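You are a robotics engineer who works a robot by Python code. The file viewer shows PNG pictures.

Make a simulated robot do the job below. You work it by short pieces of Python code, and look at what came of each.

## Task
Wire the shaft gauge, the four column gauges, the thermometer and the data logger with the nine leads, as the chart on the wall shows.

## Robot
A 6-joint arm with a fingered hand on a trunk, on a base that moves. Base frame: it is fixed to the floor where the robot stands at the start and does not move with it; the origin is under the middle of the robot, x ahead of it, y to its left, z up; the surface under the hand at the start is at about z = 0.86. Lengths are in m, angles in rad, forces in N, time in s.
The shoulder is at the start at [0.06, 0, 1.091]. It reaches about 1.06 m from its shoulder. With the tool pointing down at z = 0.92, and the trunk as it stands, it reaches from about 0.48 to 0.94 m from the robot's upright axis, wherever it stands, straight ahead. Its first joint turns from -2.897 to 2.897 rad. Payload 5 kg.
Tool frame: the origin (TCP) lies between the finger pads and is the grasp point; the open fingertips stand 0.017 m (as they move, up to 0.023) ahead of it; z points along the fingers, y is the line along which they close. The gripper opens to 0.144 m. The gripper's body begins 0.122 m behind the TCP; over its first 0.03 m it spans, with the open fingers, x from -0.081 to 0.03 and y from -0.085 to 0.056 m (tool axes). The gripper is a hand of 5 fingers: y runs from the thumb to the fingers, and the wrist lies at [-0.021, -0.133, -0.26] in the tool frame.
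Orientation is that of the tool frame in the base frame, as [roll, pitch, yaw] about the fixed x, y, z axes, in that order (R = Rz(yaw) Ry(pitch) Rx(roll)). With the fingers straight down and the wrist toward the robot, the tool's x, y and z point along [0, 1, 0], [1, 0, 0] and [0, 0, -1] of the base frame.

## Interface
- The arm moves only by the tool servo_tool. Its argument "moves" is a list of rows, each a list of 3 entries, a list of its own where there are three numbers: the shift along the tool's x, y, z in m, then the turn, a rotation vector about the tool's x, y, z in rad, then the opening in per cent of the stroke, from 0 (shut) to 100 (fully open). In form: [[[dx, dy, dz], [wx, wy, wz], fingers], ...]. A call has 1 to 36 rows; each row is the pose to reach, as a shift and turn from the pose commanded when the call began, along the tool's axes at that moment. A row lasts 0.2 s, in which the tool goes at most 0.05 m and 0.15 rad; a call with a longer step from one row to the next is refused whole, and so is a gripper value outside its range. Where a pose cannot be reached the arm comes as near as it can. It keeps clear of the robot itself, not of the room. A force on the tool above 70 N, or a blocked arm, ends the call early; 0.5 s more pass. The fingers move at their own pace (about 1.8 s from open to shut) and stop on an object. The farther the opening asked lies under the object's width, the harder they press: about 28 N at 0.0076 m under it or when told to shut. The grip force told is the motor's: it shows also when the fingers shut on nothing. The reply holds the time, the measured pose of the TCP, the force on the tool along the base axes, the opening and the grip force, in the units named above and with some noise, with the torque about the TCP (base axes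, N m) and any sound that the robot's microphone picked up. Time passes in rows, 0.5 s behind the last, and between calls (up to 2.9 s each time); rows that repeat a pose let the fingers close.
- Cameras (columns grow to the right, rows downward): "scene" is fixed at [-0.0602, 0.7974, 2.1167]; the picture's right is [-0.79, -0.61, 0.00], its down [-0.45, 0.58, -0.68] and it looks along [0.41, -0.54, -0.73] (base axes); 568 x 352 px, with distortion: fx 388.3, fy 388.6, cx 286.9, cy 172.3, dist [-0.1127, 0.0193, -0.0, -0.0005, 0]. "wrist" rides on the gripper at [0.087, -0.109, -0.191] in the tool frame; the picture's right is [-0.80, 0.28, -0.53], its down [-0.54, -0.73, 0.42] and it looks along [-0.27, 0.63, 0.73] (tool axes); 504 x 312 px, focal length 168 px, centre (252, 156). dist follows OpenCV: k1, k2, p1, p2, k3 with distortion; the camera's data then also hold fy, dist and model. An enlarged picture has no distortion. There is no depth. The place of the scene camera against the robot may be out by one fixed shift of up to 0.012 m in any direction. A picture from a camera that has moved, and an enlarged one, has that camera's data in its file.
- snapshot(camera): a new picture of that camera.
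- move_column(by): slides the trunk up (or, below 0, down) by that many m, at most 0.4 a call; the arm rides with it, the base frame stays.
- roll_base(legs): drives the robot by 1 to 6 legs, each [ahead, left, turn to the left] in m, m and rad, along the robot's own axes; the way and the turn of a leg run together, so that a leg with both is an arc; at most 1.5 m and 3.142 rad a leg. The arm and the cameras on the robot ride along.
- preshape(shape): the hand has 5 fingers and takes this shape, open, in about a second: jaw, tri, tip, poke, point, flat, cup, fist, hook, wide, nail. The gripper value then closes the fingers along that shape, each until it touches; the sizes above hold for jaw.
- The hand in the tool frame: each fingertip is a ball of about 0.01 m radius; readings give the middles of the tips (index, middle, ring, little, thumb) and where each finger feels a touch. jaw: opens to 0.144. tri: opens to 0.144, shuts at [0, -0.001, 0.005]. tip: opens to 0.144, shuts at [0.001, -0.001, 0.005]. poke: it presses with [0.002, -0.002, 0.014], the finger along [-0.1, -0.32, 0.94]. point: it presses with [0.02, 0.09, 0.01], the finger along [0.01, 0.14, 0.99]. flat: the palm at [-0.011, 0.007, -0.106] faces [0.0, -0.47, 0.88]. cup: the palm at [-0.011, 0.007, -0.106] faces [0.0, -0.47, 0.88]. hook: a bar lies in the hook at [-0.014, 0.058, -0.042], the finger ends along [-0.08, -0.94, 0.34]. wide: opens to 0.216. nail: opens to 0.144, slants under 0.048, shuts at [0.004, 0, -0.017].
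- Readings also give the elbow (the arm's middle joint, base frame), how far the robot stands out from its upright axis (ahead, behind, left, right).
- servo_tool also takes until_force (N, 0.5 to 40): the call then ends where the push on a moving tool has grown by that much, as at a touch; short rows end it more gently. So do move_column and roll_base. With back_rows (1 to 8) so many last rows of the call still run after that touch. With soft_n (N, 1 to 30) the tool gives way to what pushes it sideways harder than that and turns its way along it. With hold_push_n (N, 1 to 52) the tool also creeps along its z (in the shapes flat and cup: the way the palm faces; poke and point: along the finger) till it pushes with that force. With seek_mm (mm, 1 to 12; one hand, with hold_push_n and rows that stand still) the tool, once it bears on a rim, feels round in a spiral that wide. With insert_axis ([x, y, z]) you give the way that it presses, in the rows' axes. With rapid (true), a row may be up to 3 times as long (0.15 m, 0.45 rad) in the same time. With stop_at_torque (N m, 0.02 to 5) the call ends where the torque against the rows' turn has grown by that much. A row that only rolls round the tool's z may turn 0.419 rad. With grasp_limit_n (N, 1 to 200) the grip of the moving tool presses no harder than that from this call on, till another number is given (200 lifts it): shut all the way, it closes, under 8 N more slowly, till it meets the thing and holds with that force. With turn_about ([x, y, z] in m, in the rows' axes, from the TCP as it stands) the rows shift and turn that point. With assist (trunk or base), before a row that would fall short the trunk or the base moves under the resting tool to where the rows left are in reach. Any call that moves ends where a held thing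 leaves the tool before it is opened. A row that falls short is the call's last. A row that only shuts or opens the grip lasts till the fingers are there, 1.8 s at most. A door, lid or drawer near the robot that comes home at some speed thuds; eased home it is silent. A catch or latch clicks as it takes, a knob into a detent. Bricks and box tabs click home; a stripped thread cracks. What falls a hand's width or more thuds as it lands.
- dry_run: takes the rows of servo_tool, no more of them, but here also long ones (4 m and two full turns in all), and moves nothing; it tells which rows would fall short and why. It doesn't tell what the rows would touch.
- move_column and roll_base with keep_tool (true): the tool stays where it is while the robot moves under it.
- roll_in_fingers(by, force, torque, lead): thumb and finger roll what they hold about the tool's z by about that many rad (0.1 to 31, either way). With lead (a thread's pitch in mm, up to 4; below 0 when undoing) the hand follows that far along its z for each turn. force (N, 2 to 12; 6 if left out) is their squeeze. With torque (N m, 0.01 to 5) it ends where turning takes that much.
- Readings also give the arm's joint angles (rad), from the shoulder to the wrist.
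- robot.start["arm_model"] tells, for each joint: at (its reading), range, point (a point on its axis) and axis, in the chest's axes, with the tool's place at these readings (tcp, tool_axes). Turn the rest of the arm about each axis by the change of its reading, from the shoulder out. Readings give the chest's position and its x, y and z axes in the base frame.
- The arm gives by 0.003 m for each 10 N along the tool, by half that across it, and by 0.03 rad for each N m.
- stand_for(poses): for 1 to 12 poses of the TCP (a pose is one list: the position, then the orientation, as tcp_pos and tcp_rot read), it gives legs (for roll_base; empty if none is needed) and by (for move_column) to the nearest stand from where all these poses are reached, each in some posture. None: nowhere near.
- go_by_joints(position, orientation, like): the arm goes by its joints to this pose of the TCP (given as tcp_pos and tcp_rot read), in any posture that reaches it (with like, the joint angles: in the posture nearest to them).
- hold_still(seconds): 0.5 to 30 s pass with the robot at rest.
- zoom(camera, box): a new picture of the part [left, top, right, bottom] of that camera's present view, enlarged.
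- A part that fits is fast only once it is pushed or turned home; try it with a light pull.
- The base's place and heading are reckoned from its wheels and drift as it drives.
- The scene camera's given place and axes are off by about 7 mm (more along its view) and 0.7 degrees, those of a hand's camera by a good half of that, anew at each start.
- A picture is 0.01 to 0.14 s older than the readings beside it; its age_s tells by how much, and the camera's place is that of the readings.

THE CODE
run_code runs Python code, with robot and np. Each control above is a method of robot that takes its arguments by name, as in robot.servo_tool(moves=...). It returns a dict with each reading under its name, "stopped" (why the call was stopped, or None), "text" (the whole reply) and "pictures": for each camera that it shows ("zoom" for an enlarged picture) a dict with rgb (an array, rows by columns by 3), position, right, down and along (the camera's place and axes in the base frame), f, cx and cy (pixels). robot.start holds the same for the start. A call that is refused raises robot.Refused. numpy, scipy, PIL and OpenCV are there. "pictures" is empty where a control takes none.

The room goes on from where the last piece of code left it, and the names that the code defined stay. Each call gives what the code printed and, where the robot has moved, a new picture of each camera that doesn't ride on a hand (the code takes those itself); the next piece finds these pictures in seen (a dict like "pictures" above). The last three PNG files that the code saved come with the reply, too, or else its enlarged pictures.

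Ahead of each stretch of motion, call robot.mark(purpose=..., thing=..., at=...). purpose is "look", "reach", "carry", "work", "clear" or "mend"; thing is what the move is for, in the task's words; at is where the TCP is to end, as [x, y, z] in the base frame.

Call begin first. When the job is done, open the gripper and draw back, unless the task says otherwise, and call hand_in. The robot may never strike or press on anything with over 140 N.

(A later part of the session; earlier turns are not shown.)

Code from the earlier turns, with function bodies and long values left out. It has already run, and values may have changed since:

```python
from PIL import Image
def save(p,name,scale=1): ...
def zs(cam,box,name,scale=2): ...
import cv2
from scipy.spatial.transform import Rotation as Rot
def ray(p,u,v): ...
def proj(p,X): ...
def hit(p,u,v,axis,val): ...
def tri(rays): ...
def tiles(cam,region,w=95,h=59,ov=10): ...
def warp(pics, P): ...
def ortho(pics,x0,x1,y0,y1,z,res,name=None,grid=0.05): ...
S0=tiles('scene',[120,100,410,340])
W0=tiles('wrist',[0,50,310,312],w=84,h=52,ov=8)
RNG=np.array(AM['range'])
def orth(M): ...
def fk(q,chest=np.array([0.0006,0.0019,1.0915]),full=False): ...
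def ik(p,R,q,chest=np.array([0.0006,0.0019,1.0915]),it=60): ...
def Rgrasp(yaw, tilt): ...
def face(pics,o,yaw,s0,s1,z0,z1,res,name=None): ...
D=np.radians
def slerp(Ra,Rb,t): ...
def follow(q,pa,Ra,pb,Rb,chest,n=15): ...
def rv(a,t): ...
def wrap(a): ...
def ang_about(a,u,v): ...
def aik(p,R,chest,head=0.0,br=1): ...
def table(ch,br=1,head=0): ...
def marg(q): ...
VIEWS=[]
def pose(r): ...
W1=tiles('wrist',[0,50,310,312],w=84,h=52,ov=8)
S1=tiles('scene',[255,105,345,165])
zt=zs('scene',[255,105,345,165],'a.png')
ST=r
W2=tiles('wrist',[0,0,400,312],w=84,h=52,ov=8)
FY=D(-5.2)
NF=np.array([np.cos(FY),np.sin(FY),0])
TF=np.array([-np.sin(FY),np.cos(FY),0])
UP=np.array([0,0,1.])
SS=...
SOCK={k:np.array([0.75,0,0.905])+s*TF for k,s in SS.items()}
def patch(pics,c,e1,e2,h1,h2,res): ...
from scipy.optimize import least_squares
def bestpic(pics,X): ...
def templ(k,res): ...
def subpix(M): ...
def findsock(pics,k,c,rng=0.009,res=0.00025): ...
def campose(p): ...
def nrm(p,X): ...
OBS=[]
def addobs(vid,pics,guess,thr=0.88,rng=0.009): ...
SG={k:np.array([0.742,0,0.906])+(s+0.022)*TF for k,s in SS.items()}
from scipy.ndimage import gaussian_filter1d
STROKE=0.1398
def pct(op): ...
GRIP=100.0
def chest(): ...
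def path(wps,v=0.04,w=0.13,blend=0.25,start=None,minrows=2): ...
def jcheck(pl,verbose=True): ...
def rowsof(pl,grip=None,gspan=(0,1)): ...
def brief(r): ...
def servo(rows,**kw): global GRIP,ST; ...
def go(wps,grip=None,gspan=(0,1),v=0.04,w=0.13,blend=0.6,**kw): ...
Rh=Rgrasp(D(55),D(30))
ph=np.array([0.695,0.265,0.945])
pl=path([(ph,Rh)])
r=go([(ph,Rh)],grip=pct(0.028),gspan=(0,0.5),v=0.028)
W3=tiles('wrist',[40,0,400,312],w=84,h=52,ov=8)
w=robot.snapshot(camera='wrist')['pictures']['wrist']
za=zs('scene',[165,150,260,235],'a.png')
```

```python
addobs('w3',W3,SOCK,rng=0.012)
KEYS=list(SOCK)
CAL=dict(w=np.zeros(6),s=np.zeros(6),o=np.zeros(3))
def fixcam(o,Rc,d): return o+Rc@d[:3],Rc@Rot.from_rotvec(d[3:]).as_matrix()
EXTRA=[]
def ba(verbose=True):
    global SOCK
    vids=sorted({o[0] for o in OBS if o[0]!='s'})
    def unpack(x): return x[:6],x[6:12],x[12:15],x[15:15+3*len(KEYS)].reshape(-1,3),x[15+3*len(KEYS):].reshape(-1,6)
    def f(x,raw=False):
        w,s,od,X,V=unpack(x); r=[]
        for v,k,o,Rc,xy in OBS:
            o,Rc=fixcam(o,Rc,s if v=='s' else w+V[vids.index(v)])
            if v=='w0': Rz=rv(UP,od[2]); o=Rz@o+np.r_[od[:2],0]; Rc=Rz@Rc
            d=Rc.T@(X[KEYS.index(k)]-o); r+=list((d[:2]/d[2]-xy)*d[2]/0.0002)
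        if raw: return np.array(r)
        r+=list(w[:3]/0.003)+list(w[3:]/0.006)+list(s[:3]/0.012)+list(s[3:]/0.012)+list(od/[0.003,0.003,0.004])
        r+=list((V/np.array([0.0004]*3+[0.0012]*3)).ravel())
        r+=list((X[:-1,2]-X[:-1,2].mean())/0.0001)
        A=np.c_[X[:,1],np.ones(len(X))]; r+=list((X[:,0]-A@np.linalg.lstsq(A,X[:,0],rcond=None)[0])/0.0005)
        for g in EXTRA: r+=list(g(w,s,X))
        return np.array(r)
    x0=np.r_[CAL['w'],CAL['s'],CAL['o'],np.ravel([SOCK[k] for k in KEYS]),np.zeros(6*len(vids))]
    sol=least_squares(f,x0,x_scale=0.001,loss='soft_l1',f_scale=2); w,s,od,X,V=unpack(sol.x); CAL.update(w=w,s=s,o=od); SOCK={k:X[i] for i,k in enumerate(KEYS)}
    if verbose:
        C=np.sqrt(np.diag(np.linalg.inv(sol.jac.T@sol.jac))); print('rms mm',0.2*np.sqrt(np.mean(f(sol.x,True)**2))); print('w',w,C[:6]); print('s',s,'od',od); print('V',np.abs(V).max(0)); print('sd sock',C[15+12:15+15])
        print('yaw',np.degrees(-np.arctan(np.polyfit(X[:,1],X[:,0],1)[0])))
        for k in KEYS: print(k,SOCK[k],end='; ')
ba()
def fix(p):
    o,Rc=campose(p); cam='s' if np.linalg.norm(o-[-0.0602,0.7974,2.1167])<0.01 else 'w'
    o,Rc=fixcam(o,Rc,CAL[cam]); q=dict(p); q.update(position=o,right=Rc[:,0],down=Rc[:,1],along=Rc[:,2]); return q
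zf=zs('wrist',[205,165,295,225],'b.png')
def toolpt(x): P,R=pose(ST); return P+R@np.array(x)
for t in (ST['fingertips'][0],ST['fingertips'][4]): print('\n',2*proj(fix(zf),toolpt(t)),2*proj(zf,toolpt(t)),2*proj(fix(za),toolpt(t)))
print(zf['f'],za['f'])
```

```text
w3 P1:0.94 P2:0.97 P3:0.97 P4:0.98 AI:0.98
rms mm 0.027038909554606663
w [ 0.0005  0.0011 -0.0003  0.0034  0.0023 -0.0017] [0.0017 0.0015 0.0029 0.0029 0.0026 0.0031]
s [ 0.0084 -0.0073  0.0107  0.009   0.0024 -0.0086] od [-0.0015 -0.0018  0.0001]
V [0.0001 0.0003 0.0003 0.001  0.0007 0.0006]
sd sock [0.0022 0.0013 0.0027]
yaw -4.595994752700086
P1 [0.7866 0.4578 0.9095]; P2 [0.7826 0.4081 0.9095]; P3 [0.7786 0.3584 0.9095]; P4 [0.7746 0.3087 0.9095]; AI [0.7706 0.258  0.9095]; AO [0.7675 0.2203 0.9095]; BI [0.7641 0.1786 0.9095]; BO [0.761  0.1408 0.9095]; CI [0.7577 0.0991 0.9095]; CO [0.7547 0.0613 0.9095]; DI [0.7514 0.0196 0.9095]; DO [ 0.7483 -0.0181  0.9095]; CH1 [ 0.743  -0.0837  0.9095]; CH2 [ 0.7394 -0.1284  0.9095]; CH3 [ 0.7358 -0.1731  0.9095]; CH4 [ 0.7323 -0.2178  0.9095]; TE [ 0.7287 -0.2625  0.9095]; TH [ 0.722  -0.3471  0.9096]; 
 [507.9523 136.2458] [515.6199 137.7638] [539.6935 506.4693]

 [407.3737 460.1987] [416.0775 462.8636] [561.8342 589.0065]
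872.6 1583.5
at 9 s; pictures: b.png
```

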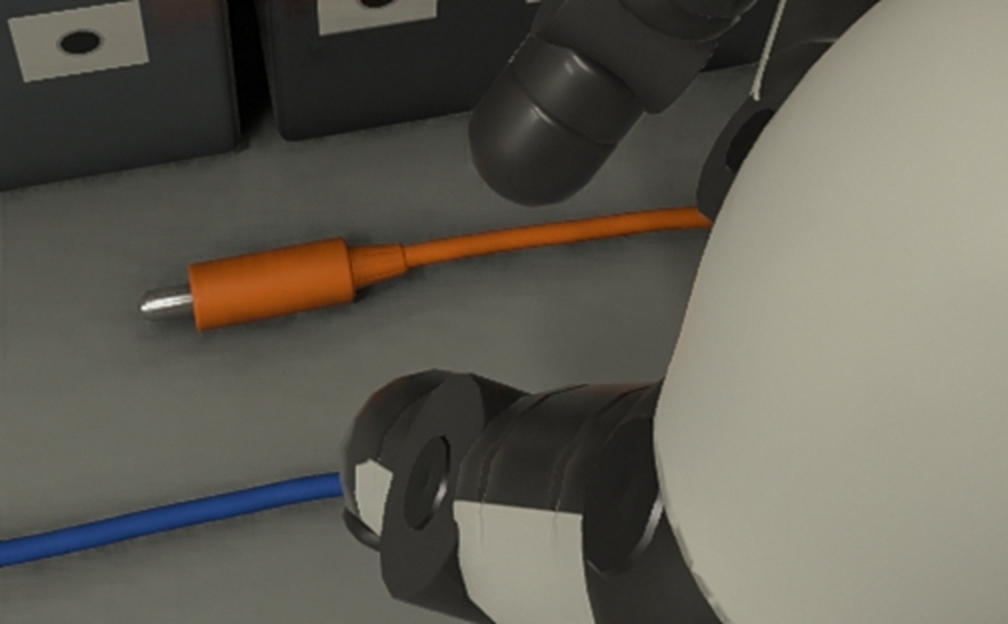

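```python
from scipy.ndimage import map_coordinates
def circ(p,c,r,a0,a1,dr=6):
    g=cv2.GaussianBlur(np.asarray(p['rgb']).astype(np.float32),(0,0),0.8); pts=[]
    for a in np.radians(np.linspace(a0,a1,40)):
        rr=np.arange(r-dr,r+dr,0.1); xs=c[0]+rr*np.cos(a); ys=c[1]+rr*np.sin(a)
        v=np.stack([map_coordinates(g[...,j],[ys-0.5,xs-0.5],order=3) for j in range(3)],1).sum(1)
        i=np.argmax(np.gradient(v)); pts.append((xs[i],ys[i]))
    pts=np.array(pts); dirs=np.c_[(pts[:,0]-p['cx'])/p['f'],(pts[:,1]-p['cy'])/p['f'],np.ones(len(pts))]; dirs/=np.linalg.norm(dirs,axis=1)[:,None]
    def f(x): d=np.r_[x[:2],1]; d/=np.linalg.norm(d); return (np.arccos(dirs@d)-x[2])*p['f']
    s=least_squares(f,[(c[0]-p['cx'])/p['f'],(c[1]-p['cy'])/p['f'],r/p['f']],loss='cauchy',f_scale=0.3,x_scale=1e-3)
    print('circ',2*(s.x[0]*p['f']+p['cx']),2*(s.x[1]*p['f']+p['cy']),'ang',s.x[2],'res',np.median(abs(s.fun))); return s.x
cw=circ(zf,(537/2,137/2),34,45,195); Xi=toolpt(ST['fingertips'][0]); print(cw[2]*np.linalg.norm(Xi-zf['position']))
cs=circ(za,(548/2,499/2),10.5,20,170,4); print(cs[2]*np.linalg.norm(Xi-za['position']))
def mkextra(p,xy,X,cam,sd):
    o0,R0=campose(p); X=np.array(X); xy=np.array(xy)
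    def g(w,s,_):
        o,Rc=fixcam(o0,R0,w if cam=='w' else s); d=Rc.T@(X-o); return (d[:2]/d[2]-xy)*d[2]/sd
    return g
EXTRA=[mkextra(zf,cw[:2],Xi,'w',0.0005),mkextra(za,cs[:2],Xi,'s',0.0007)]
ba()
P_,R_=pose(ST); print('\ncam in tool',R_.T@(campose(zf)[0]-P_),R_.T@(fix(zf)['position']-P_))
im=np.array(za['rgb']); Image.fromarray(im[200:330,230:400]).resize((1020,780),Image.LANCZOS).save('a.png')
```

```text
circ 536.4441241905822 137.76592502033284 ang 0.03828584579278179 res 0.13937503942810253
0.009680451605668371
circ 549.0621115980176 503.18998207712195 ang 0.005763382896635042 res 0.09220474407502671
0.008713304173963167
rms mm 0.028285549126852085
w [-0.0043  0.0014  0.0007  0.0062  0.0064  0.0025] [0.0007 0.0009 0.0027 0.0027 0.0021 0.0026]
s [ 0.0049 -0.0088  0.0097  0.0065  0.0028 -0.0062] od [-0.0015 -0.0015  0.0002]
V [0.     0.0008 0.0003 0.0024 0.0007 0.0009]
sd sock [0.0017 0.001  0.0025]
yaw -4.81894869917635
P1 [0.7897 0.4608 0.9082]; P2 [0.7856 0.411  0.9082]; P3 [0.7814 0.3613 0.9082]; P4 [0.7772 0.3116 0.9082]; AI [0.7729 0.2609 0.9082]; AO [0.7697 0.2232 0.9082]; BI [0.7662 0.1815 0.9082]; BO [0.763  0.1438 0.9082]; CI [0.7595 0.1021 0.9082]; CO [0.7563 0.0644 0.9082]; DI [0.7528 0.0227 0.9082]; DO [ 0.7496 -0.015   0.9082]; CH1 [ 0.7441 -0.0805  0.9082]; CH2 [ 0.7403 -0.1251  0.9082]; CH3 [ 0.7366 -0.1696  0.9082]; CH4 [ 0.7328 -0.2142  0.9082]; TE [ 0.7291 -0.2588  0.9082]; TH [ 0.7221 -0.3433  0.9081]; 
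cam in tool [ 0.0853 -0.1084 -0.1922] [ 0.0877 -0.1102 -0.1888]
at 9 s; pictures: a.png
```

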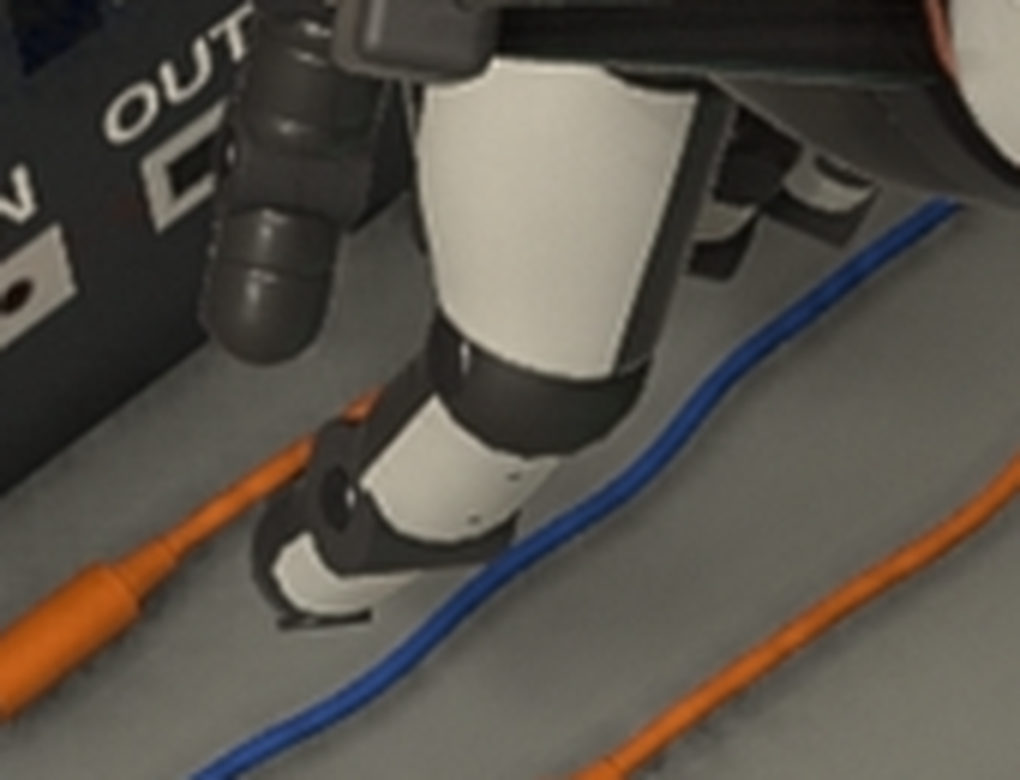

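```python
import contourpy
```

```text
Traceback (most recent call last):
  File "code20", line 2, in <module>
    import contourpy
ModuleNotFoundError: No module named 'contourpy'
at 9 s; pictures: none, as the robot has not moved
```

```python
def score(rgb,col):
    f=np.asarray(rgb).astype(np.float32); R,G,B=f[...,0],f[...,1],f[...,2]
    if col=='O': return (R-G*0.6-B*0.5)/(R+G+B+25)*3, 0.55
    if col=='B': return (B-R*0.7-G*0.35)/(R+G+B+15)*3, 0.38
    if col=='W': m=f.mean(2); return m/np.percentile(m,40), 1.3
def contour(p,col,c,rad):
    sc,th=score(p['rgb'],col); sc=cv2.GaussianBlur(sc,(0,0),0.7)
    pts=[]
    for ax in (0,1):
        a=sc[:-1,:] if ax==0 else sc[:,:-1]; b=sc[1:,:] if ax==0 else sc[:,1:]
        yy,xx=np.nonzero((a-th)*(b-th)<0); t=(th-a[yy,xx])/(b[yy,xx]-a[yy,xx])
        pts.append(np.c_[xx+0.5+(t if ax==1 else 0),yy+0.5+(t if ax==0 else 0)])
    pts=np.vstack(pts); uv=proj(p,c); rp=rad*p['f']/((c-p['position'])@p['along'])
    pts=pts[np.linalg.norm(pts-uv,axis=1)<rp]
    return pts[::max(1,len(pts)//400)]
th_=np.linspace(0,2*np.pi,40,endpoint=False)
def ring(x,r): return np.c_[np.full(40,x),r*np.cos(th_),r*np.sin(th_)]
def box(x0,x1,w,h): return np.array([[x,y,z] for x in(x0,x1) for y in(-w,w) for z in(-h,h)])
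DIM={'O':dict(L=0.029,r=0.0067,Lr=0.01,r1=0.004,r2=0.0028,Lp=0.0095),'B':dict(L=0.028,w=0.010,r=0.0055,Lr=0.009,r1=0.004,r2=0.0028,Lp=0.012),'W':dict(L=0.028,r=0.0055,Lr=0.01,r1=0.0035,r2=0.0025,Lp=0.014)}
def prims(col,d):
    body=box(0,-d['L'],d['w'],d['r']) if col=='B' else np.vstack([ring(0,d['r']),ring(-d['L'],d['r'])])
    return [body,np.vstack([ring(-d['L'],d['r1']),ring(-d['L']-d['Lr'],d['r2'])])]
def Rplug(yaw,pitch=0,roll=0): return Rot.from_euler('xyz',[roll,-pitch,yaw]).as_matrix()
def hull(uv): return uv[cv2.convexHull(uv.astype(np.float32),returnPoints=False).ravel()]
def sdist(H,pts):
    A=H;B=np.roll(H,-1,0);E=B-A; t=np.clip(((pts[:,None]-A)*E).sum(2)/((E*E).sum(1)+1e-12),0,1)
    d=np.linalg.norm(pts[:,None]-(A+t[...,None]*E),axis=2).min(1)
    cr=E[:,0]*(pts[:,None,1]-A[:,1])-E[:,1]*(pts[:,None,0]-A[:,0]); ins=(cr>=0).all(1)|(cr<=0).all(1)
    return np.where(ins,-d,d)
def silres(p,pts,col,F,R,d):
    return np.min([sdist(hull(proj(p,F+V@R.T)),pts) for V in prims(col,d)],0)*((F-p['position'])@p['along'])/p['f']
def draw(p,col,F,R,pts=None,sc=3,rad=0.04):
    im=cv2.resize(np.asarray(p['rgb']).astype(np.uint8),None,fx=sc,fy=sc,interpolation=cv2.INTER_CUBIC); d=DIM[col]
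    pin=box(0,d['Lp'],0.0062,0.0038) if col=='B' else np.vstack([ring(0,0.0027 if col=='O' else 0.0018),ring(d['Lp'],0.001)])
    for V in prims(col,d)+[pin]: cv2.polylines(im,[np.round((hull(proj(p,F+V@R.T))*sc-0.5)*16).astype(np.int32)],True,(0,255,0),1,cv2.LINE_AA,4)
    u,v=proj(p,F-R[:,0]*0.012)*sc; rp=rad*p['f']*sc/((F-p['position'])@p['along'])
    return np.array(Image.fromarray(im).crop((u-rp,v-rp*0.75,u+rp,v+rp*0.75)).resize((400,300),Image.LANCZOS))
def fitmulti(views,col,F,yaw,keys):
    d=dict(DIM[col]); x=np.r_[F,yaw,[d[k] for k in keys]]
    for fs in (0.003,0.001,0.0003):
        c=x[:3]-Rplug(x[3])[:,0]*0.016; ps=[bestpic(v,c) for v in views]; cs=[contour(p,col,c,0.022) for p in ps]
        def f(x):
            d.update(zip(keys,x[4:])); return np.concatenate([silres(p,q,col,x[:3],Rplug(x[3]),d) for p,q in zip(ps,cs)]+[(x[4:]-[DIM[col][k] for k in keys])*(30 if fs>0.002 else 0.3)])
        s=least_squares(f,x,loss='cauchy',f_scale=fs,x_scale=[1,1,1,30]+[1]*len(keys),diff_step=None); x=s.x
    print(x[:3],np.degrees(x[3]),{k:round(v,4) for k,v in d.items()},'med',np.median(abs(s.fun)))
    return x,d,ps
FX=lambda pics:[fix(p) for p in pics]
x,d,ps=fitmulti([FX(W2),FX(W3),FX(S0),FX(W1)],'O',np.array([0.748,0.305,0.87]),D(85),['L','r','r1','r2']); DIM['O'].update(d); O1L=x
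ims=[draw(p,'O',x[:3],Rplug(x[3])) for p in ps[:3]]
x,d,ps=fitmulti([FX(W2),FX(W3),FX(S0),FX(W1)],'B',np.array([0.718,0.405,0.87]),D(85),['L','w','r','r1','r2']); DIM['B'].update(d); B1L=x
ims2=[draw(p,'B',x[:3],Rplug(x[3])) for p in ps[:3]]
Image.fromarray(np.vstack([np.hstack(ims),np.hstack(ims2)])).save('a.png')
```

```text
[0.7482 0.3022 0.8657] 85.42929015422506 {'L': np.float64(0.0283), 'r': np.float64(0.0058), 'Lr': 0.01, 'r1': np.float64(0.0039), 'r2': np.float64(0.0028), 'Lp': 0.0095} med 0.00011606817578008234
[0.7176 0.4033 0.8672] 85.20057213504481 {'L': np.float64(0.0268), 'w': np.float64(0.0078), 'r': np.float64(0.005), 'Lr': 0.009, 'r1': np.float64(0.004), 'r2': np.float64(0.003), 'Lp': 0.012} med 0.0004816740020898115
at 9 s; pictures: a.png
```

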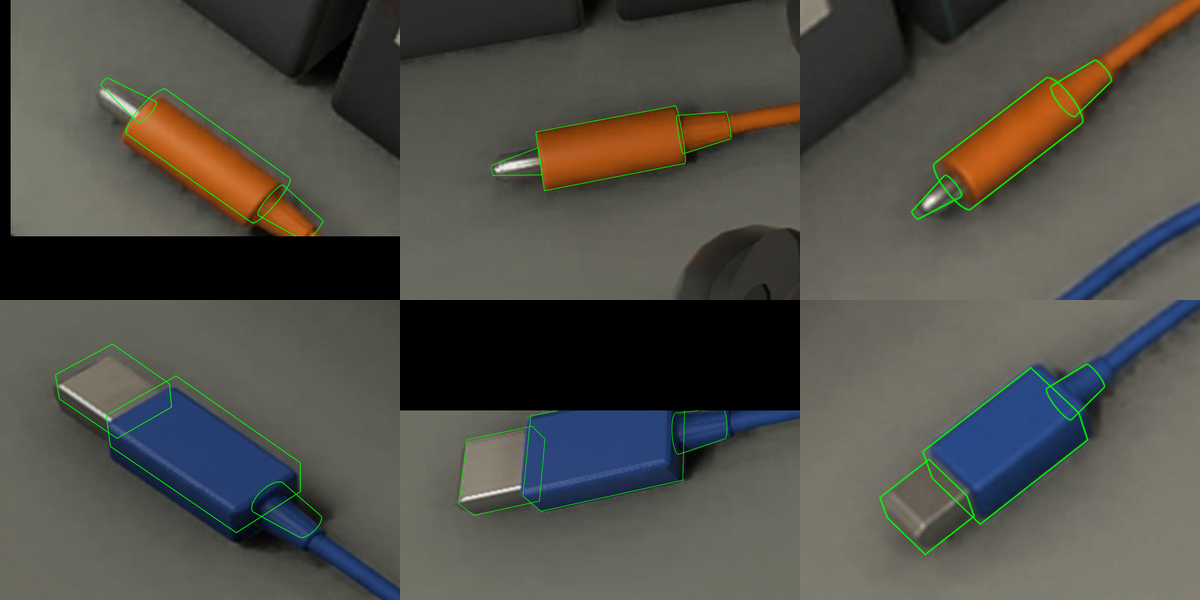

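```python
r=robot.snapshot(camera='wrist'); print(r['text']); print(r.keys()); w=r['pictures']['wrist']; print(w['position'],W3[0]['position'],w['along'],W3[0]['along'])
P_,R_=pose(ST)
def totool(X): P,R=pose(ST); return R.T@(X-P)
zk=zs('wrist',[240,85,360,185],'b.png')
zs_=zs('scene',[205,178,255,225],'a.png')
```

```text
taken
dict_keys(['stopped', 'text', 'taken', 'pictures'])
[0.5946 0.3074 1.1543] [0.5946 0.3074 1.1543] [ 0.5918 -0.2484 -0.7669] [ 0.5918 -0.2484 -0.7669]
at 9 s; pictures: b.png, a.png
```

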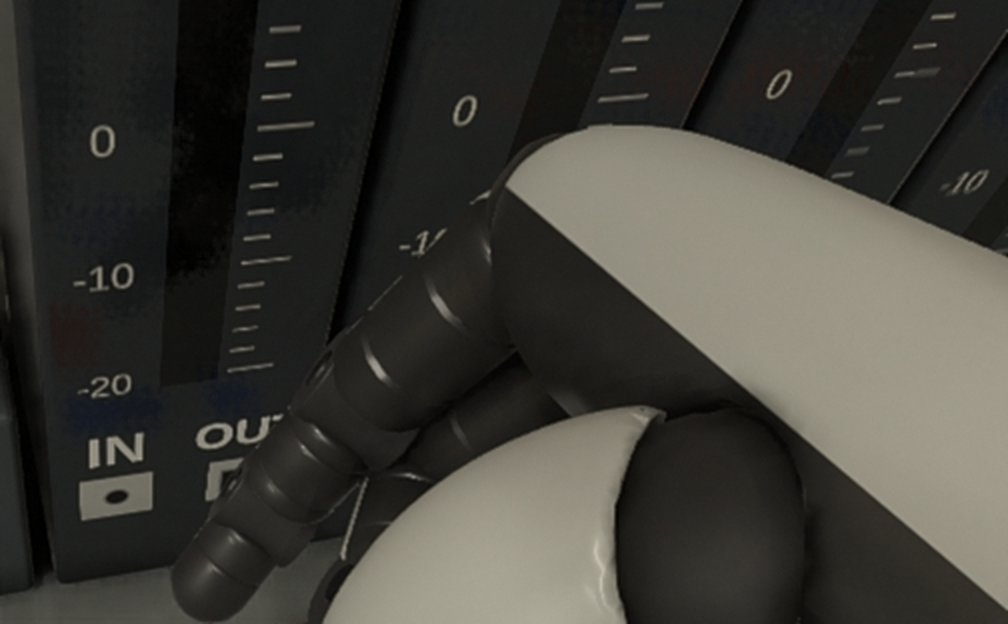

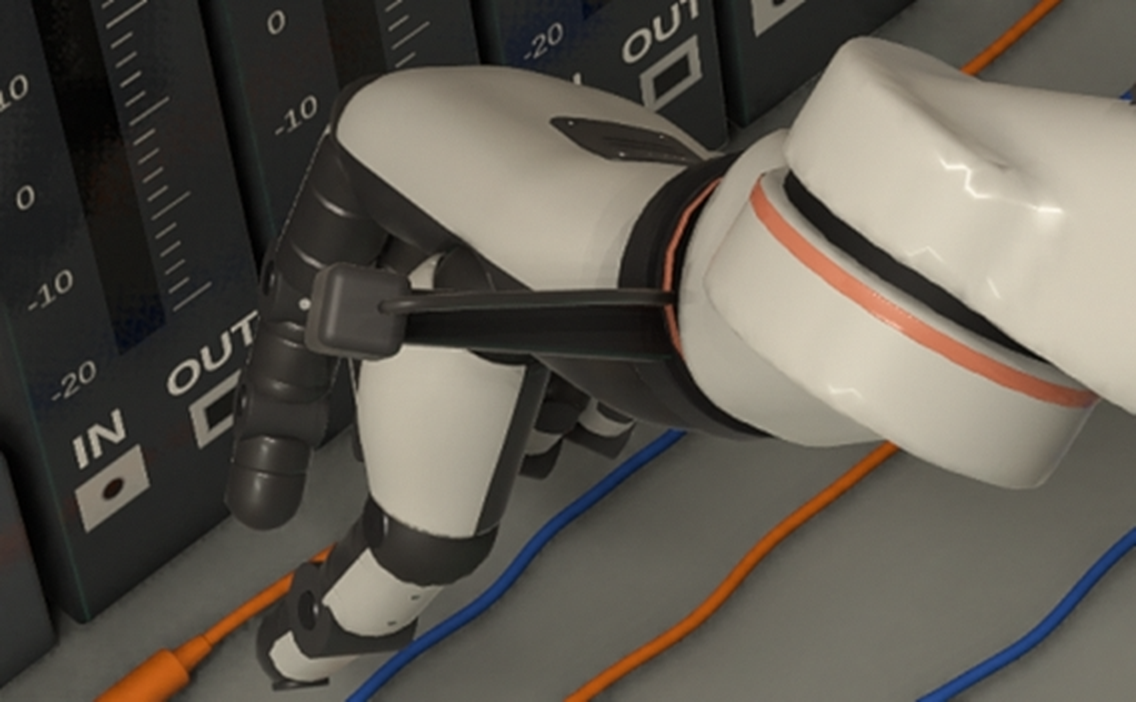

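```python
for nm,pw,a,b in (('PIP',zk,(318,370),(268,272)),('DIP',zk,(232,485),(238,400)),('cover tip',zk,(507,186),(336,132)),('thumbIP',zf,(428,482),(307,608)),('thumbMCP',zf,(625,490),(372,525))):
    X,e=tri([ray(fix(pw),a[0]/2,a[1]/2),ray(fix(zs_),b[0]/2,b[1]/2)]); print(nm,totool(X),np.round(e,4))
o,d=ray(fix(zs_),600/2,440/2); print([totool(o+d*t) for t in np.arange(1.40,1.48,0.01)])
o,d=ray(fix(zs_),540/2,465/2); print([totool(o+d*t) for t in np.arange(1.40,1.48,0.01)])
for a in ((305,303),(310,350),(335,266),(395,355)):
    o,d=ray(fix(zs_),a[0]/2,a[1]/2); t=(fix(zk)['position']-o)@d; print('cam',totool(o+d*t))
```

```text
PIP [ 0.011   0.0614 -0.0369] [0.0008 0.0008]
DIP [ 0.0126  0.0387 -0.0128] [0.0007 0.0007]
cover tip [ 0.0269  0.0382 -0.1116] [0.0002 0.0002]
thumbIP [ 0.016  -0.0425 -0.0294] [0. 0.]
thumbMCP [ 0.0201 -0.0544 -0.0743] [0.0001 0.0001]
[array([-0.0287, -0.0458, -0.1033]), array([-0.033 , -0.0396, -0.0968]), array([-0.0374, -0.0334, -0.0903]), array([-0.0418, -0.0272, -0.0838]), array([-0.0462, -0.021 , -0.0773]), array([-0.0505, -0.0148, -0.0708]), array([-0.0549, -0.0086, -0.0643]), array([-0.0593, -0.0023, -0.0578]), array([-0.0636,  0.0039, -0.0512])]
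[array([-0.0166, -0.0473, -0.0939]), array([-0.0209, -0.0411, -0.0873]), array([-0.0252, -0.0349, -0.0807]), array([-0.0295, -0.0287, -0.0742]), array([-0.0338, -0.0225, -0.0676]), array([-0.0381, -0.0163, -0.061 ]), array([-0.0423, -0.0101, -0.0544]), array([-0.0466, -0.0039, -0.0479]), array([-0.0509,  0.0023, -0.0413])]
cam [ 0.0948 -0.1017 -0.193 ]
cam [ 0.0925 -0.1093 -0.1868]
cam [ 0.0901 -0.0971 -0.2005]
cam [ 0.0761 -0.1135 -0.1927]
at 9 s; pictures: none, as the robot has not moved
```

```python
def setface():
    global FY,NF,TF,OF
    X=np.array([SOCK[k] for k in KEYS]); c=np.polyfit(X[:,1],X[:,0],1); FY=-np.arctan(c[0])
    NF=np.array([np.cos(FY),np.sin(FY),0]); TF=np.array([-np.sin(FY),np.cos(FY),0]); OF=np.array([c[1],0,0])
setface()
def fc(X): X=np.asarray(X)-OF; return np.stack([-X@NF,X@TF,X[...,2]],-1)   # n (out from the fronts), s (to the left), z
def bf(n,s,z): return OF-n*NF+s*TF+z*UP
ZT=0.860
q=fix(zt)
for nm,(u,v) in {'th FR':(634,393),'th FL':(527,470),'logger FR':(490,500),'wall a':(455,65),'wall b':(1130,445),'back':(250,190)}.items(): print(nm,fc(hit(q,u/2,v/2,2,ZT)))
o,d=ray(q,644/2,195/2); print('th top',fc(o+d*((OF-o)@NF)/(d@NF)))
print({k:round(fc(v)[1],4) for k,v in SOCK.items()})
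def handmodel(op):
    e=op-0.028; S=[]
    def caps(a,b,ra,rb,n=5):
        for t in np.linspace(0,1,n): S.append([*(np.array(a)*(1-t)+np.array(b)*t),ra+(rb-ra)*t])
    tip=[0.0012,0.0245+e*0.46,0.0058]; dip=[0.002,0.0387+e*0.40,-0.0128-e*0.03]; pip=[0.001,0.0614+e*0.24-e*e*1.0,-0.037-e*0.08]; mcp=[0.008,0.044,-0.088]
    caps(tip,dip,0.010,0.0105); caps(dip,pip,0.0105,0.012); caps(pip,mcp,0.012,0.014)
    tt=[0,-0.0257-e*0.51,0.004]; ip=[0.002,-0.0425-e*0.33,-0.029]; tm=[0.003,-0.0544-e*0.15,-0.074]
    caps(tt,ip,0.011,0.014); caps(ip,tm,0.014,0.018); caps(tm,[0.008,-0.035,-0.13],0.02,0.026)
    for x,dz in ((-0.016,0),(-0.04,-0.008),(-0.062,-0.02)):
        caps([x,0.044,-0.09+dz],[x,0.04,-0.043+dz],0.014,0.012,3); caps([x,0.04,-0.043+dz],[x+0.004,0.005,-0.047+dz],0.012,0.011,3)
    for x in (0.01,-0.022,-0.056): caps([x,0.03,-0.11],[x*0.6-0.008,-0.04,-0.165],0.024,0.034,4)
    caps([-0.021,-0.06,-0.165],[-0.021,-0.133,-0.26],0.045,0.06,4)
    caps([0.084,-0.109,-0.193],[0.01,-0.09,-0.21],0.016,0.014,4)
    return np.array(S)
BOX={'shaft':([-0.16,0.287,0],[0,0.49,0.946]),'shafttop':([-0.16,0.287,0],[-0.035,0.49,1.09]),'cols':([-0.17,-0.036,0],[0,0.284,1.142]),'logger':([-0.17,-0.287,0],[0,-0.05,0.946]),'thermo':([-0.07,-0.378,0],[0,-0.31,0.972]),'wall':([-1,-1,0],[1,-0.49,3]),'back':([-1,-1,0],[-0.19,2,3])}
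PLUGGED={}
def clear(p,R,op,top=3,table=False):
    S=handmodel(op); C=fc(p+S[:,:3]@R.T); out=[]
    B=dict(BOX)
    for k,col in PLUGGED.items():
        c=fc(SOCK[k]); w=0.008 if col=='B' else 0.006; B[k]=([0,c[1]-w,c[2]-0.005],[0.03,c[1]+w,c[2]+0.005])
    for k,(a,b) in B.items():
        d=np.linalg.norm(np.maximum(np.maximum(np.array(a)-C,C-np.array(b)),0),axis=1)-S[:,3]; i=np.argmin(d); out.append((round(float(d[i]),4),k,int(i)))
    if table: d=C[:,2]-S[:,3]-ZT; i=np.argmin(d); out.append((round(float(d[i]),4),'table',int(i)))
    return sorted(out)[:top]
def pclear(pl,op):
    c=[(clear(p,R,op,1)[0],i) for i,(p,R,*_) in enumerate(pl)]; return min(c)
def zoomat(X,cam='wrist',w=None):
    if cam=='wrist':
        p=robot.snapshot(camera='wrist')['pictures']['wrist']; u,v=proj(fix(p),X); W,H=504,312; w=w or 84
    else:
        p=fix(S0[0]); d=campose(p)[1].T@(X-p['position']); x,y=d[:2]/d[2]; u,v=286.9+388.3*x,172.3+388.6*y; r2=x*x+y*y; k=1-0.1127*r2+0.0193*r2*r2; u,v=286.9+388.3*x*k,172.3+388.6*y*k; W,H=568,352; w=w or 94
    h=w*H/W; l=int(np.clip(u-w/2,0,W-w)); t=int(np.clip(v-h/2,0,H-h))
    return robot.zoom(camera=cam,box=[l,t,int(l+w),int(t+h)])['pictures']['zoom']
def fitlying(p,col,F,yaw,z=None,show=True):
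    d=DIM[col]; z=ZT+d['r'] if z is None else z; x=np.array([F[0],F[1],yaw])
    for fs in (0.004,0.001,0.0003):
        c=np.r_[x[:2],z]-Rplug(x[2])[:,0]*0.016; pts=contour(p,col,c,0.024 if fs>0.002 else 0.021)
        s=least_squares(lambda x:silres(p,pts,col,np.r_[x[:2],z],Rplug(x[2]),d),x,loss='cauchy',f_scale=fs,x_scale=[1,1,30]); x=s.x
    F=np.r_[x[:2],z]; print('lying',F,'yaw %.1f'%np.degrees(x[2]),'nsz',fc(F),'med %.5f'%np.median(abs(s.fun))); return F,x[2]
pz=fix(zoomat(B1L[:3]-[0,0.012,0]))
F,yaw=fitlying(pz,'B',B1L[:3],B1L[3]); 
x,d,ps=fitmulti([[pz],FX(S0)],'B',F,yaw,['L','w','r','r1','r2'])
Image.fromarray(np.hstack([draw(pz,'B',F,Rplug(yaw))]+[draw(p,'B',x[:3],Rplug(x[3])) for p in ps])).save('a.png')
for op in (0.04,0.055):
  for sk in (0,8):
    R=Rgrasp(yaw-D(sk),D(30)); G=F-Rplug(yaw)[:,0]*0.017; off=handmodel(op)[0,1]-0.021
    p=np.r_[G[:2],ZT+0.0105]-R@np.array([0.0006,off,0.005]); print(op,sk,p,clear(p,R,op,table=True))
```

```text
th FR [-0.0046 -0.3829  0.86  ]
th FL [-0.0059 -0.3175  0.86  ]
logger FR [-0.005 -0.294  0.86 ]
wall a [-0.2064 -0.4943  0.86  ]
wall b [ 0.1652 -0.4978  0.86  ]
back [-0.2126 -0.3687  0.86  ]
th top [-0.     -0.3764  0.972 ]
{'P1': np.float64(0.4624), 'P2': np.float64(0.4125), 'P3': np.float64(0.3626), 'P4': np.float64(0.3128), 'AI': np.float64(0.2619), 'AO': np.float64(0.224), 'BI': np.float64(0.1821), 'BO': np.float64(0.1443), 'CI': np.float64(0.1025), 'CO': np.float64(0.0646), 'DI': np.float64(0.0228), 'DO': np.float64(-0.015), 'CH1': np.float64(-0.0807), 'CH2': np.float64(-0.1255), 'CH3': np.float64(-0.1702), 'CH4': np.float64(-0.215), 'TE': np.float64(-0.2598), 'TH': np.float64(-0.3445)}
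lying [0.7185 0.4045 0.865 ] yaw 85.2 nsz [0.0663 0.4003 0.865 ] med 0.00008
[0.7167 0.403  0.8689] 85.1481141307097 {'L': np.float64(0.0267), 'w': np.float64(0.0075), 'r': np.float64(0.0056), 'Lr': 0.009, 'r1': np.float64(0.0039), 'r2': np.float64(0.0029), 'Lp': 0.012} med 8.256223527030823e-05
0.04 0 [0.7078 0.3853 0.8745] [(-0.0008, 'shaft', 9), (0.0001, 'table', 15), (0.0173, 'cols', 42)]
0.04 8 [0.7076 0.3866 0.8745] [(0.0001, 'table', 15), (0.0027, 'shaft', 9), (0.0306, 'cols', 36)]
0.055 0 [0.7009 0.3858 0.8745] [(0.0001, 'table', 15), (0.0031, 'shaft', 9), (0.0242, 'cols', 42)]
0.055 8 [0.7008 0.3881 0.8745] [(0.0001, 'table', 15), (0.0066, 'shaft', 9), (0.0374, 'cols', 36)]
at 9 s; pictures: a.png
```

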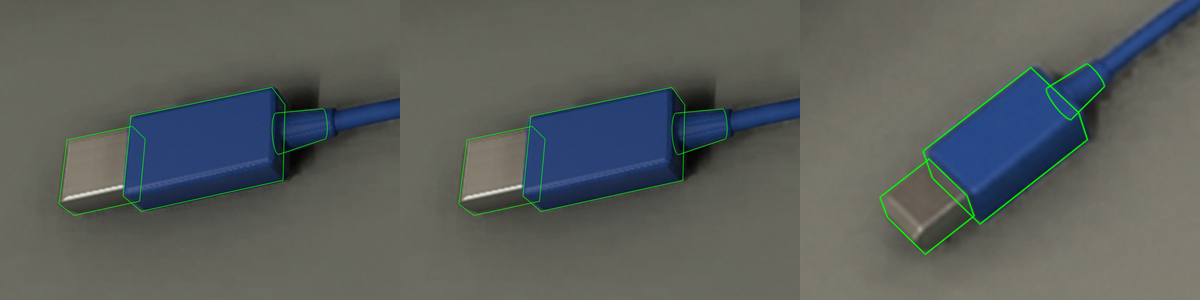

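```python
DIM['B'].update(L=0.0267,w=0.0076,r=0.0053)
R=Rgrasp(yaw-D(8),D(30)); op=0.055; G=F-Rplug(yaw)[:,0]*0.017; off=handmodel(op)[0,1]-0.021
pg=np.r_[G[:2],ZT+0.0125]-R@np.array([0.0006,off,0.005])
wps=[(pg+[-0.003,-0.002,0.035],R)]
pl=path(wps,v=0.03); jcheck(pl); print(pclear(pl,op))
robot.mark(purpose='reach',thing='first blue lead, left plug',at=list(pg))
r=go(wps,grip=pct(op),v=0.03); print(r['fingertips'])
def socktiles(keys):
    return [zoomat(SOCK[k]) for k in keys]
addobs('w4',socktiles(['P1','P2','P3','P4']),{k:SOCK[k] for k in ['P1','P2','P3','P4']}); ba()
pz2=fix(zoomat(G)); x,d,ps=fitmulti([[pz2],FX(S0),FX(W2)],'B',F,yaw,['L','w','r','r1','r2'])
w=robot.snapshot(camera='wrist')['pictures']['wrist']; save(w,'b.png',2)
save(zoomat(G+[0,-0.02,0.04],'scene'),'a.png',1.5)
```

```text
rows 7 ok True dq [0.02 0.04 0.   0.02 0.11 0.04 0.12] min [-0.4  -0.13  0.    1.94 -0.65  0.41  0.77] max [-0.31  0.04  0.    2.04 -0.19  0.59  1.3 ]
((0.0094, 'shaft', 9), 6)
t 10.4 tcp [0.6969 0.3859 0.91  ] F [1.1, 0.3, -0.2] op 0.0547 gf 0.0 joints allow a turn about the tool's z of: [3.491, 0.0]
[[0.0003, 0.0381, 0.0063], [-0.0121, -0.006, -0.0672], [-0.0348, -0.01, -0.0796], [-0.0517, -0.0117, -0.0883], [-0.0006, -0.0394, 0.0041]]
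w4 P1:0.97 P2:0.98
rms mm 0.027800789378736458
w [-0.004   0.0016  0.0012  0.0071  0.0056  0.0006] [0.0007 0.0009 0.0022 0.0026 0.0019 0.0021]
s [ 0.0039 -0.0099  0.0103  0.0061  0.0032 -0.0089] od [-0.0014 -0.0017  0.0002]
V [0.0001 0.0007 0.0002 0.0023 0.0007 0.0009]
sd sock [0.0015 0.0007 0.0021]
yaw -4.677049818756659
P1 [0.7892 0.4608 0.9076]; P2 [0.7852 0.411  0.9076]; P3 [0.7811 0.3613 0.9076]; P4 [0.7771 0.3116 0.9076]; AI [0.7729 0.2609 0.9076]; AO [0.7698 0.2231 0.9076]; BI [0.7664 0.1814 0.9076]; BO [0.7632 0.1437 0.9076]; CI [0.7599 0.1019 0.9076]; CO [0.7567 0.0642 0.9076]; DI [0.7534 0.0225 0.9076]; DO [ 0.7502 -0.0152  0.9076]; CH1 [ 0.7449 -0.0808  0.9076]; CH2 [ 0.7413 -0.1255  0.9076]; CH3 [ 0.7376 -0.1701  0.9076]; CH4 [ 0.734  -0.2147  0.9076]; TE [ 0.7304 -0.2594  0.9076]; TH [ 0.7235 -0.3439  0.9076]; [0.7145 0.4029 0.8703] 85.15166594329081 {'L': np.float64(0.0279), 'w': np.float64(0.0103), 'r': np.float64(0.0001), 'Lr': 0.009, 'r1': np.float64(0.0039), 'r2': np.float64(0.0027), 'Lp': 0.012} med 0.0002144812868369751
at 10 s; pictures: scene, b.png, a.png
```

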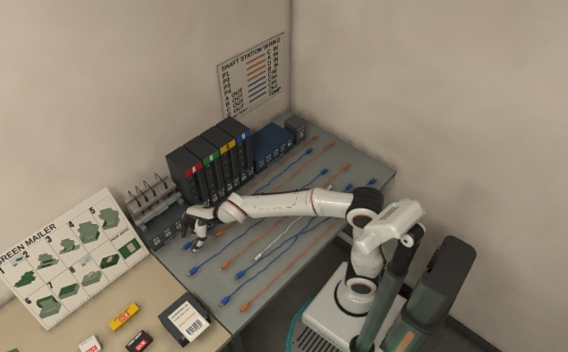

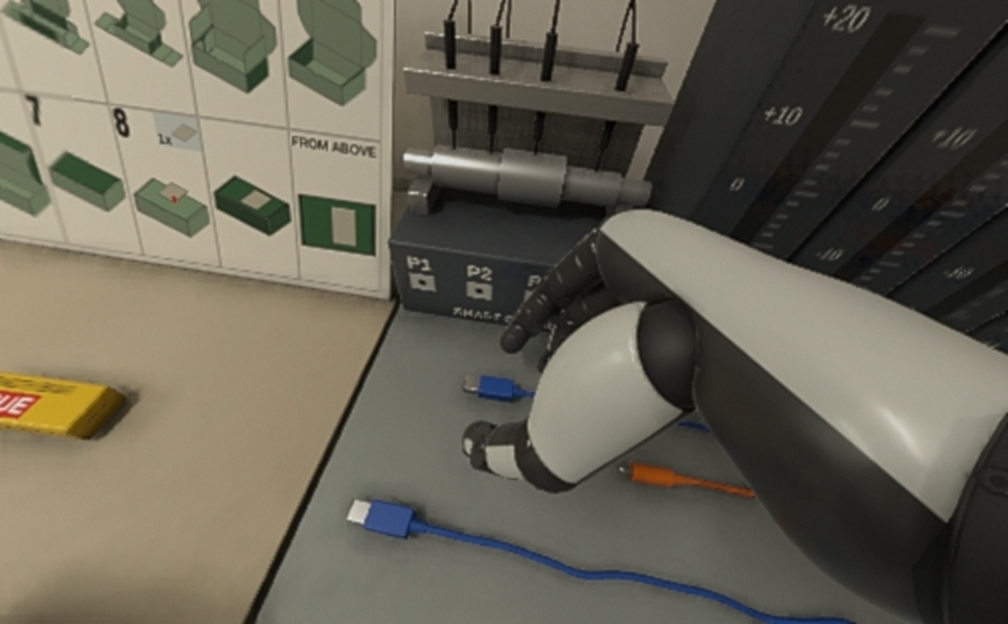

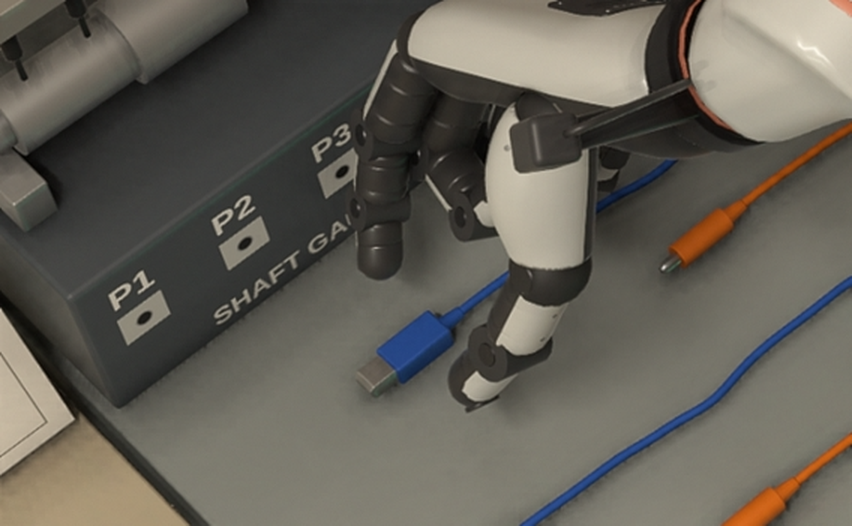

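```python
setface()
F,yaw=fitlying(pz2,'B',F,yaw,z=0.8665)
R=Rgrasp(yaw-D(8),D(30)); G=F-Rplug(yaw)[:,0]*0.017
pg=np.r_[G[:2],ZT+0.0105]-R@np.array([0.0006,off,0.005]); print(pg,clear(pg,R,op))
r=go([(pg+[0,0,0.012],R)],v=0.02)
r=go([(pg+[0,0,-0.003],R)],v=0.002,until_force=2.5); print(r['text'])
save(zoomat(G+[0,-0.02,0.02],'scene'),'a.png',1.5); save(zoomat(G),'b.png',1.5)
```

```text
lying [0.7163 0.4027 0.8665] yaw 85.4 nsz [0.0679 0.3985 0.8665] med 0.00010
[0.6988 0.3862 0.8745] [(0.0081, 'shaft', 9), (0.0386, 'cols', 36), (0.0431, 'shafttop', 9)]
t 11.7 tcp [0.699  0.386  0.8875] F [-0.2, 0.4, -0.5] op 0.0547 gf 0.0 joints allow a turn about the tool's z of: [3.491, 0.0]
t 13.6 tcp [0.6988 0.3865 0.8783] F [-0.4, 0.4, 1.5] op 0.0551 gf 0.1 STOP: stopped in row 7: the force on the tool changed by as much as was asked; the commanded pose now lies on the row's line, as far along as the tool got touch: [-, -, -, -, [-0.0078, -0.0424, 0.0168]] joints allow a turn about the tool's z of: [3.491, 0.0] stopped in row 7: the force on the tool changed by as much as was asked; the commanded pose now lies on the row's line, as far along as the tool got
time: 13.6
tcp_pos: [0.6988, 0.3865, 0.8783]
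tcp_rot: [-3.137, -0.527, 1.35]
force: [-0.4, 0.4, 1.5]
torque: [0.0, 0.03, -0.01]
opening: 0.0551
finger_force: 0.1
shape: tip
fingertips: [[0.0003, 0.0381, 0.0063], [-0.0121, -0.006, -0.0672], [-0.0348, -0.01, -0.0796], [-0.0517, -0.0117, -0.0883], [-0.0002, -0.0401, 0.0044]]
touch: [-, -, -, -, [-0.0078, -0.0424, 0.0168]]
joint angles: [-0.394, 0.068, 0.0, 1.99, -0.14, 0.323, 0.763]
elbow: [0.1834, 0.1261, 1.2517]
joints allow a turn about the tool's z of: [3.491, 0.0]
trunk travel left (down, up): [-0.31, 0.28]
robot x, y, heading: [0.0685, 0.0966, 0.0]
stands out: [0.701, 0.319, 0.319, 0.319]
chest position: [0.0675, 0.0979, 0.9009]
chest axes: [[1.0, 0.0008, -0.0008], [-0.0008, 1.0, -0.0009], [0.0008, 0.0009, 1.0]]
stopped in row 7: the force on the tool changed by as much as was asked; the commanded pose now lies on the row's line, as far along as the tool got
at 14 s; pictures: scene, a.png, b.png
```

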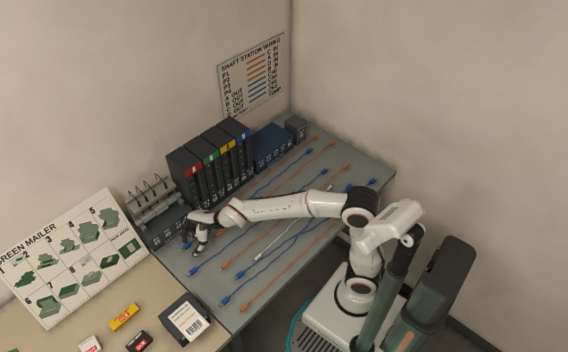

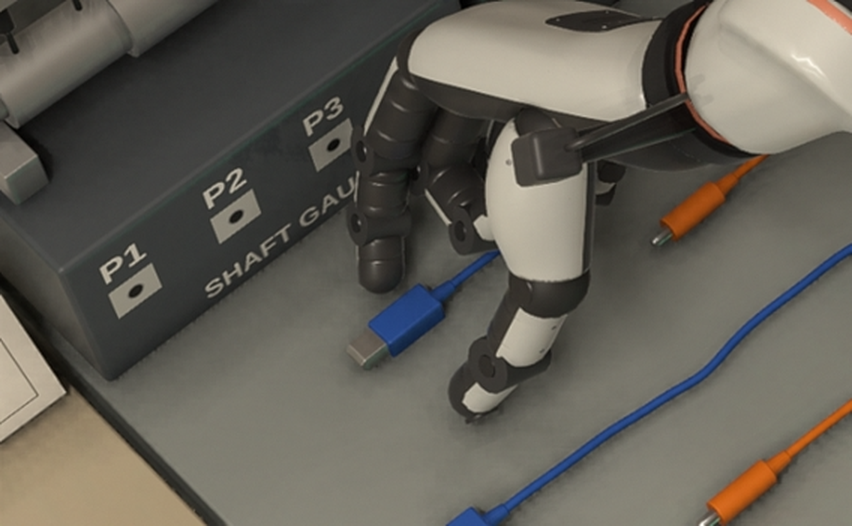

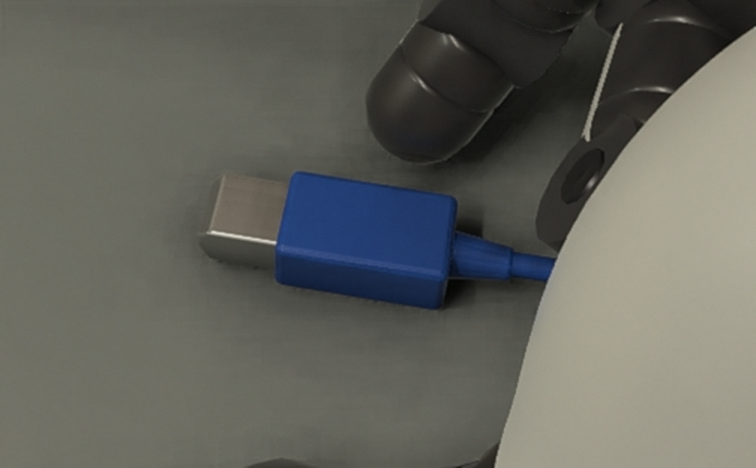

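```python
def brief(r):
    P,R=pose(r); s='t %.1f tcp %s F %s op %.4f gf %.1f'%(r['time'],P,r['force'],r['opening'],r['finger_force'])
    known=('time','tcp_pos','tcp_rot','force:','torque','opening','finger_force','shape','fingertips','joint angles','elbow','trunk travel','robot x','stands out','chest','joints allow')
    extra=[l[:230] for l in r['text'].split('\n') if not l.startswith(known)]
    print(s,*extra)
Z3=[0,0,0]
def grip(g,n=1,**kw): return servo([[Z3,Z3,float(g)]]*n,**kw)
P,R=pose(ST); up=[float(x) for x in R.T@np.array([0,0,0.0004])]
r=servo([[up,Z3,pct(0.04)],[up,Z3,pct(0.028)],[up,Z3,pct(0.02)],[up,Z3,0],[up,Z3,0]],grasp_limit_n=12); print(r['fingertips'])
save(zoomat(G+[0,-0.02,0.02],'scene'),'a.png',1.5); pz=fix(zoomat(G-[0.015,0,0])); save(pz,'b.png',1.5)
```

```text
t 17.3 tcp [0.6995 0.3865 0.8781] F [-0.3, 0.4, 1.6] op 0.0099 gf 11.8 mean force: [0.09, 0.17, 0.36] touch: [[0.0005, 0.0054, 0.0066], -, -, -, [0.0002, -0.0107, 0.008]]
[[0.0013, 0.0131, 0.0061], [-0.0121, -0.0054, -0.0771], [-0.0356, -0.0089, -0.0879], [-0.0519, -0.009, -0.0961], [-0.0001, -0.0177, 0.0039]]
at 17 s; pictures: scene, a.png, b.png
```

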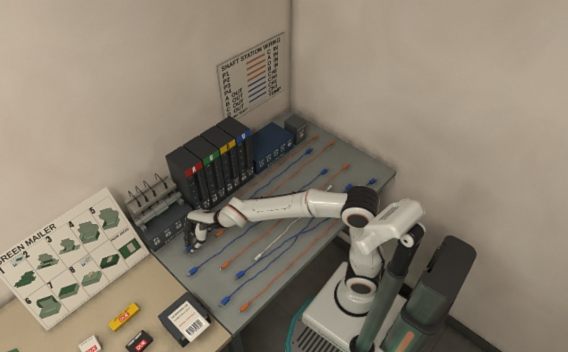

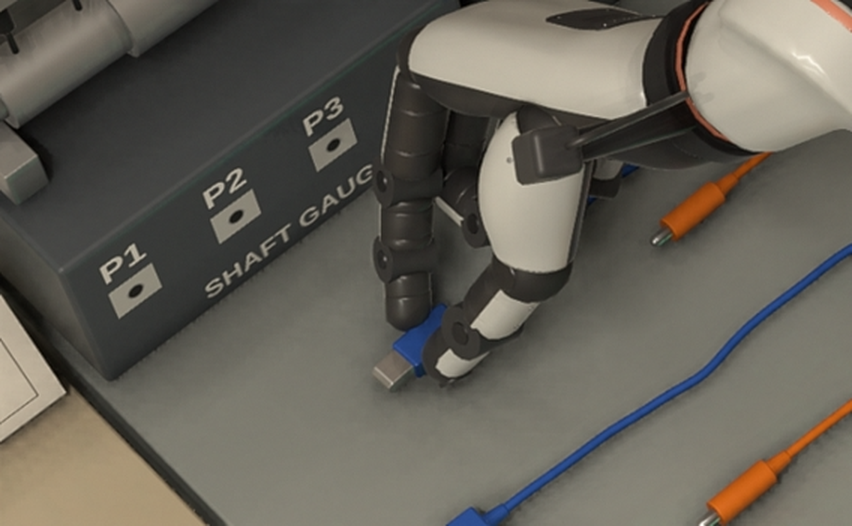

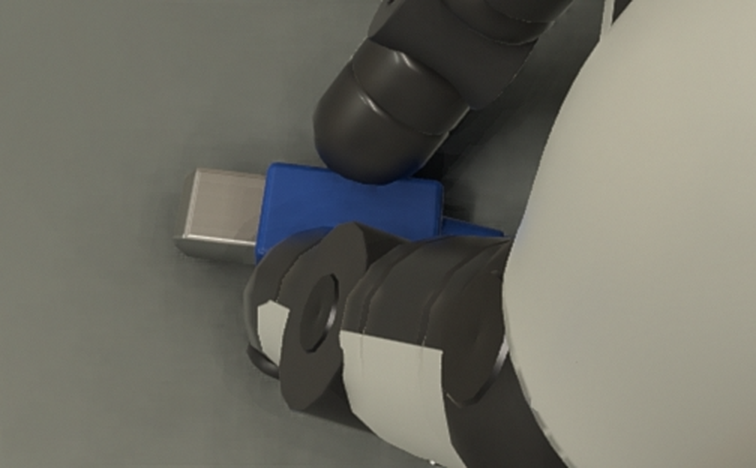

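```python
Pg,Rg=pose(ST); pz_ground=pz
robot.mark(purpose='carry',thing='first blue lead, left plug to D OUT',at=list(SOCK['DO']-0.02*NF+[0,0,0.01]))
r=go([(Pg+[0,0,0.02],Rg),(Pg+[-0.012,-0.015,0.055],Rg)],v=0.015); print(r['fingertips'])
pz=fix(zoomat(toolpt([0.005,0,0.01]))); save(pz,'b.png',1.5); save(zoomat(toolpt([0,0,0]),'scene'),'a.png',1.5)
```

```text
t 19.2 tcp [0.6861 0.3706 0.9339] F [0.5, 0.3, -0.5] op 0.0051 gf 11.9 touch: [[-0.0032, 0.0057, 0.0137], -, -, -, [-0.0009, -0.0035, 0.0081]]
[[0.0022, 0.0061, 0.0037], [-0.012, -0.0032, -0.0832], [-0.0361, -0.0063, -0.0931], [-0.0518, -0.0079, -0.0996], [0.0014, -0.0088, 0.0017]]
at 19 s; pictures: scene, b.png, a.png
```

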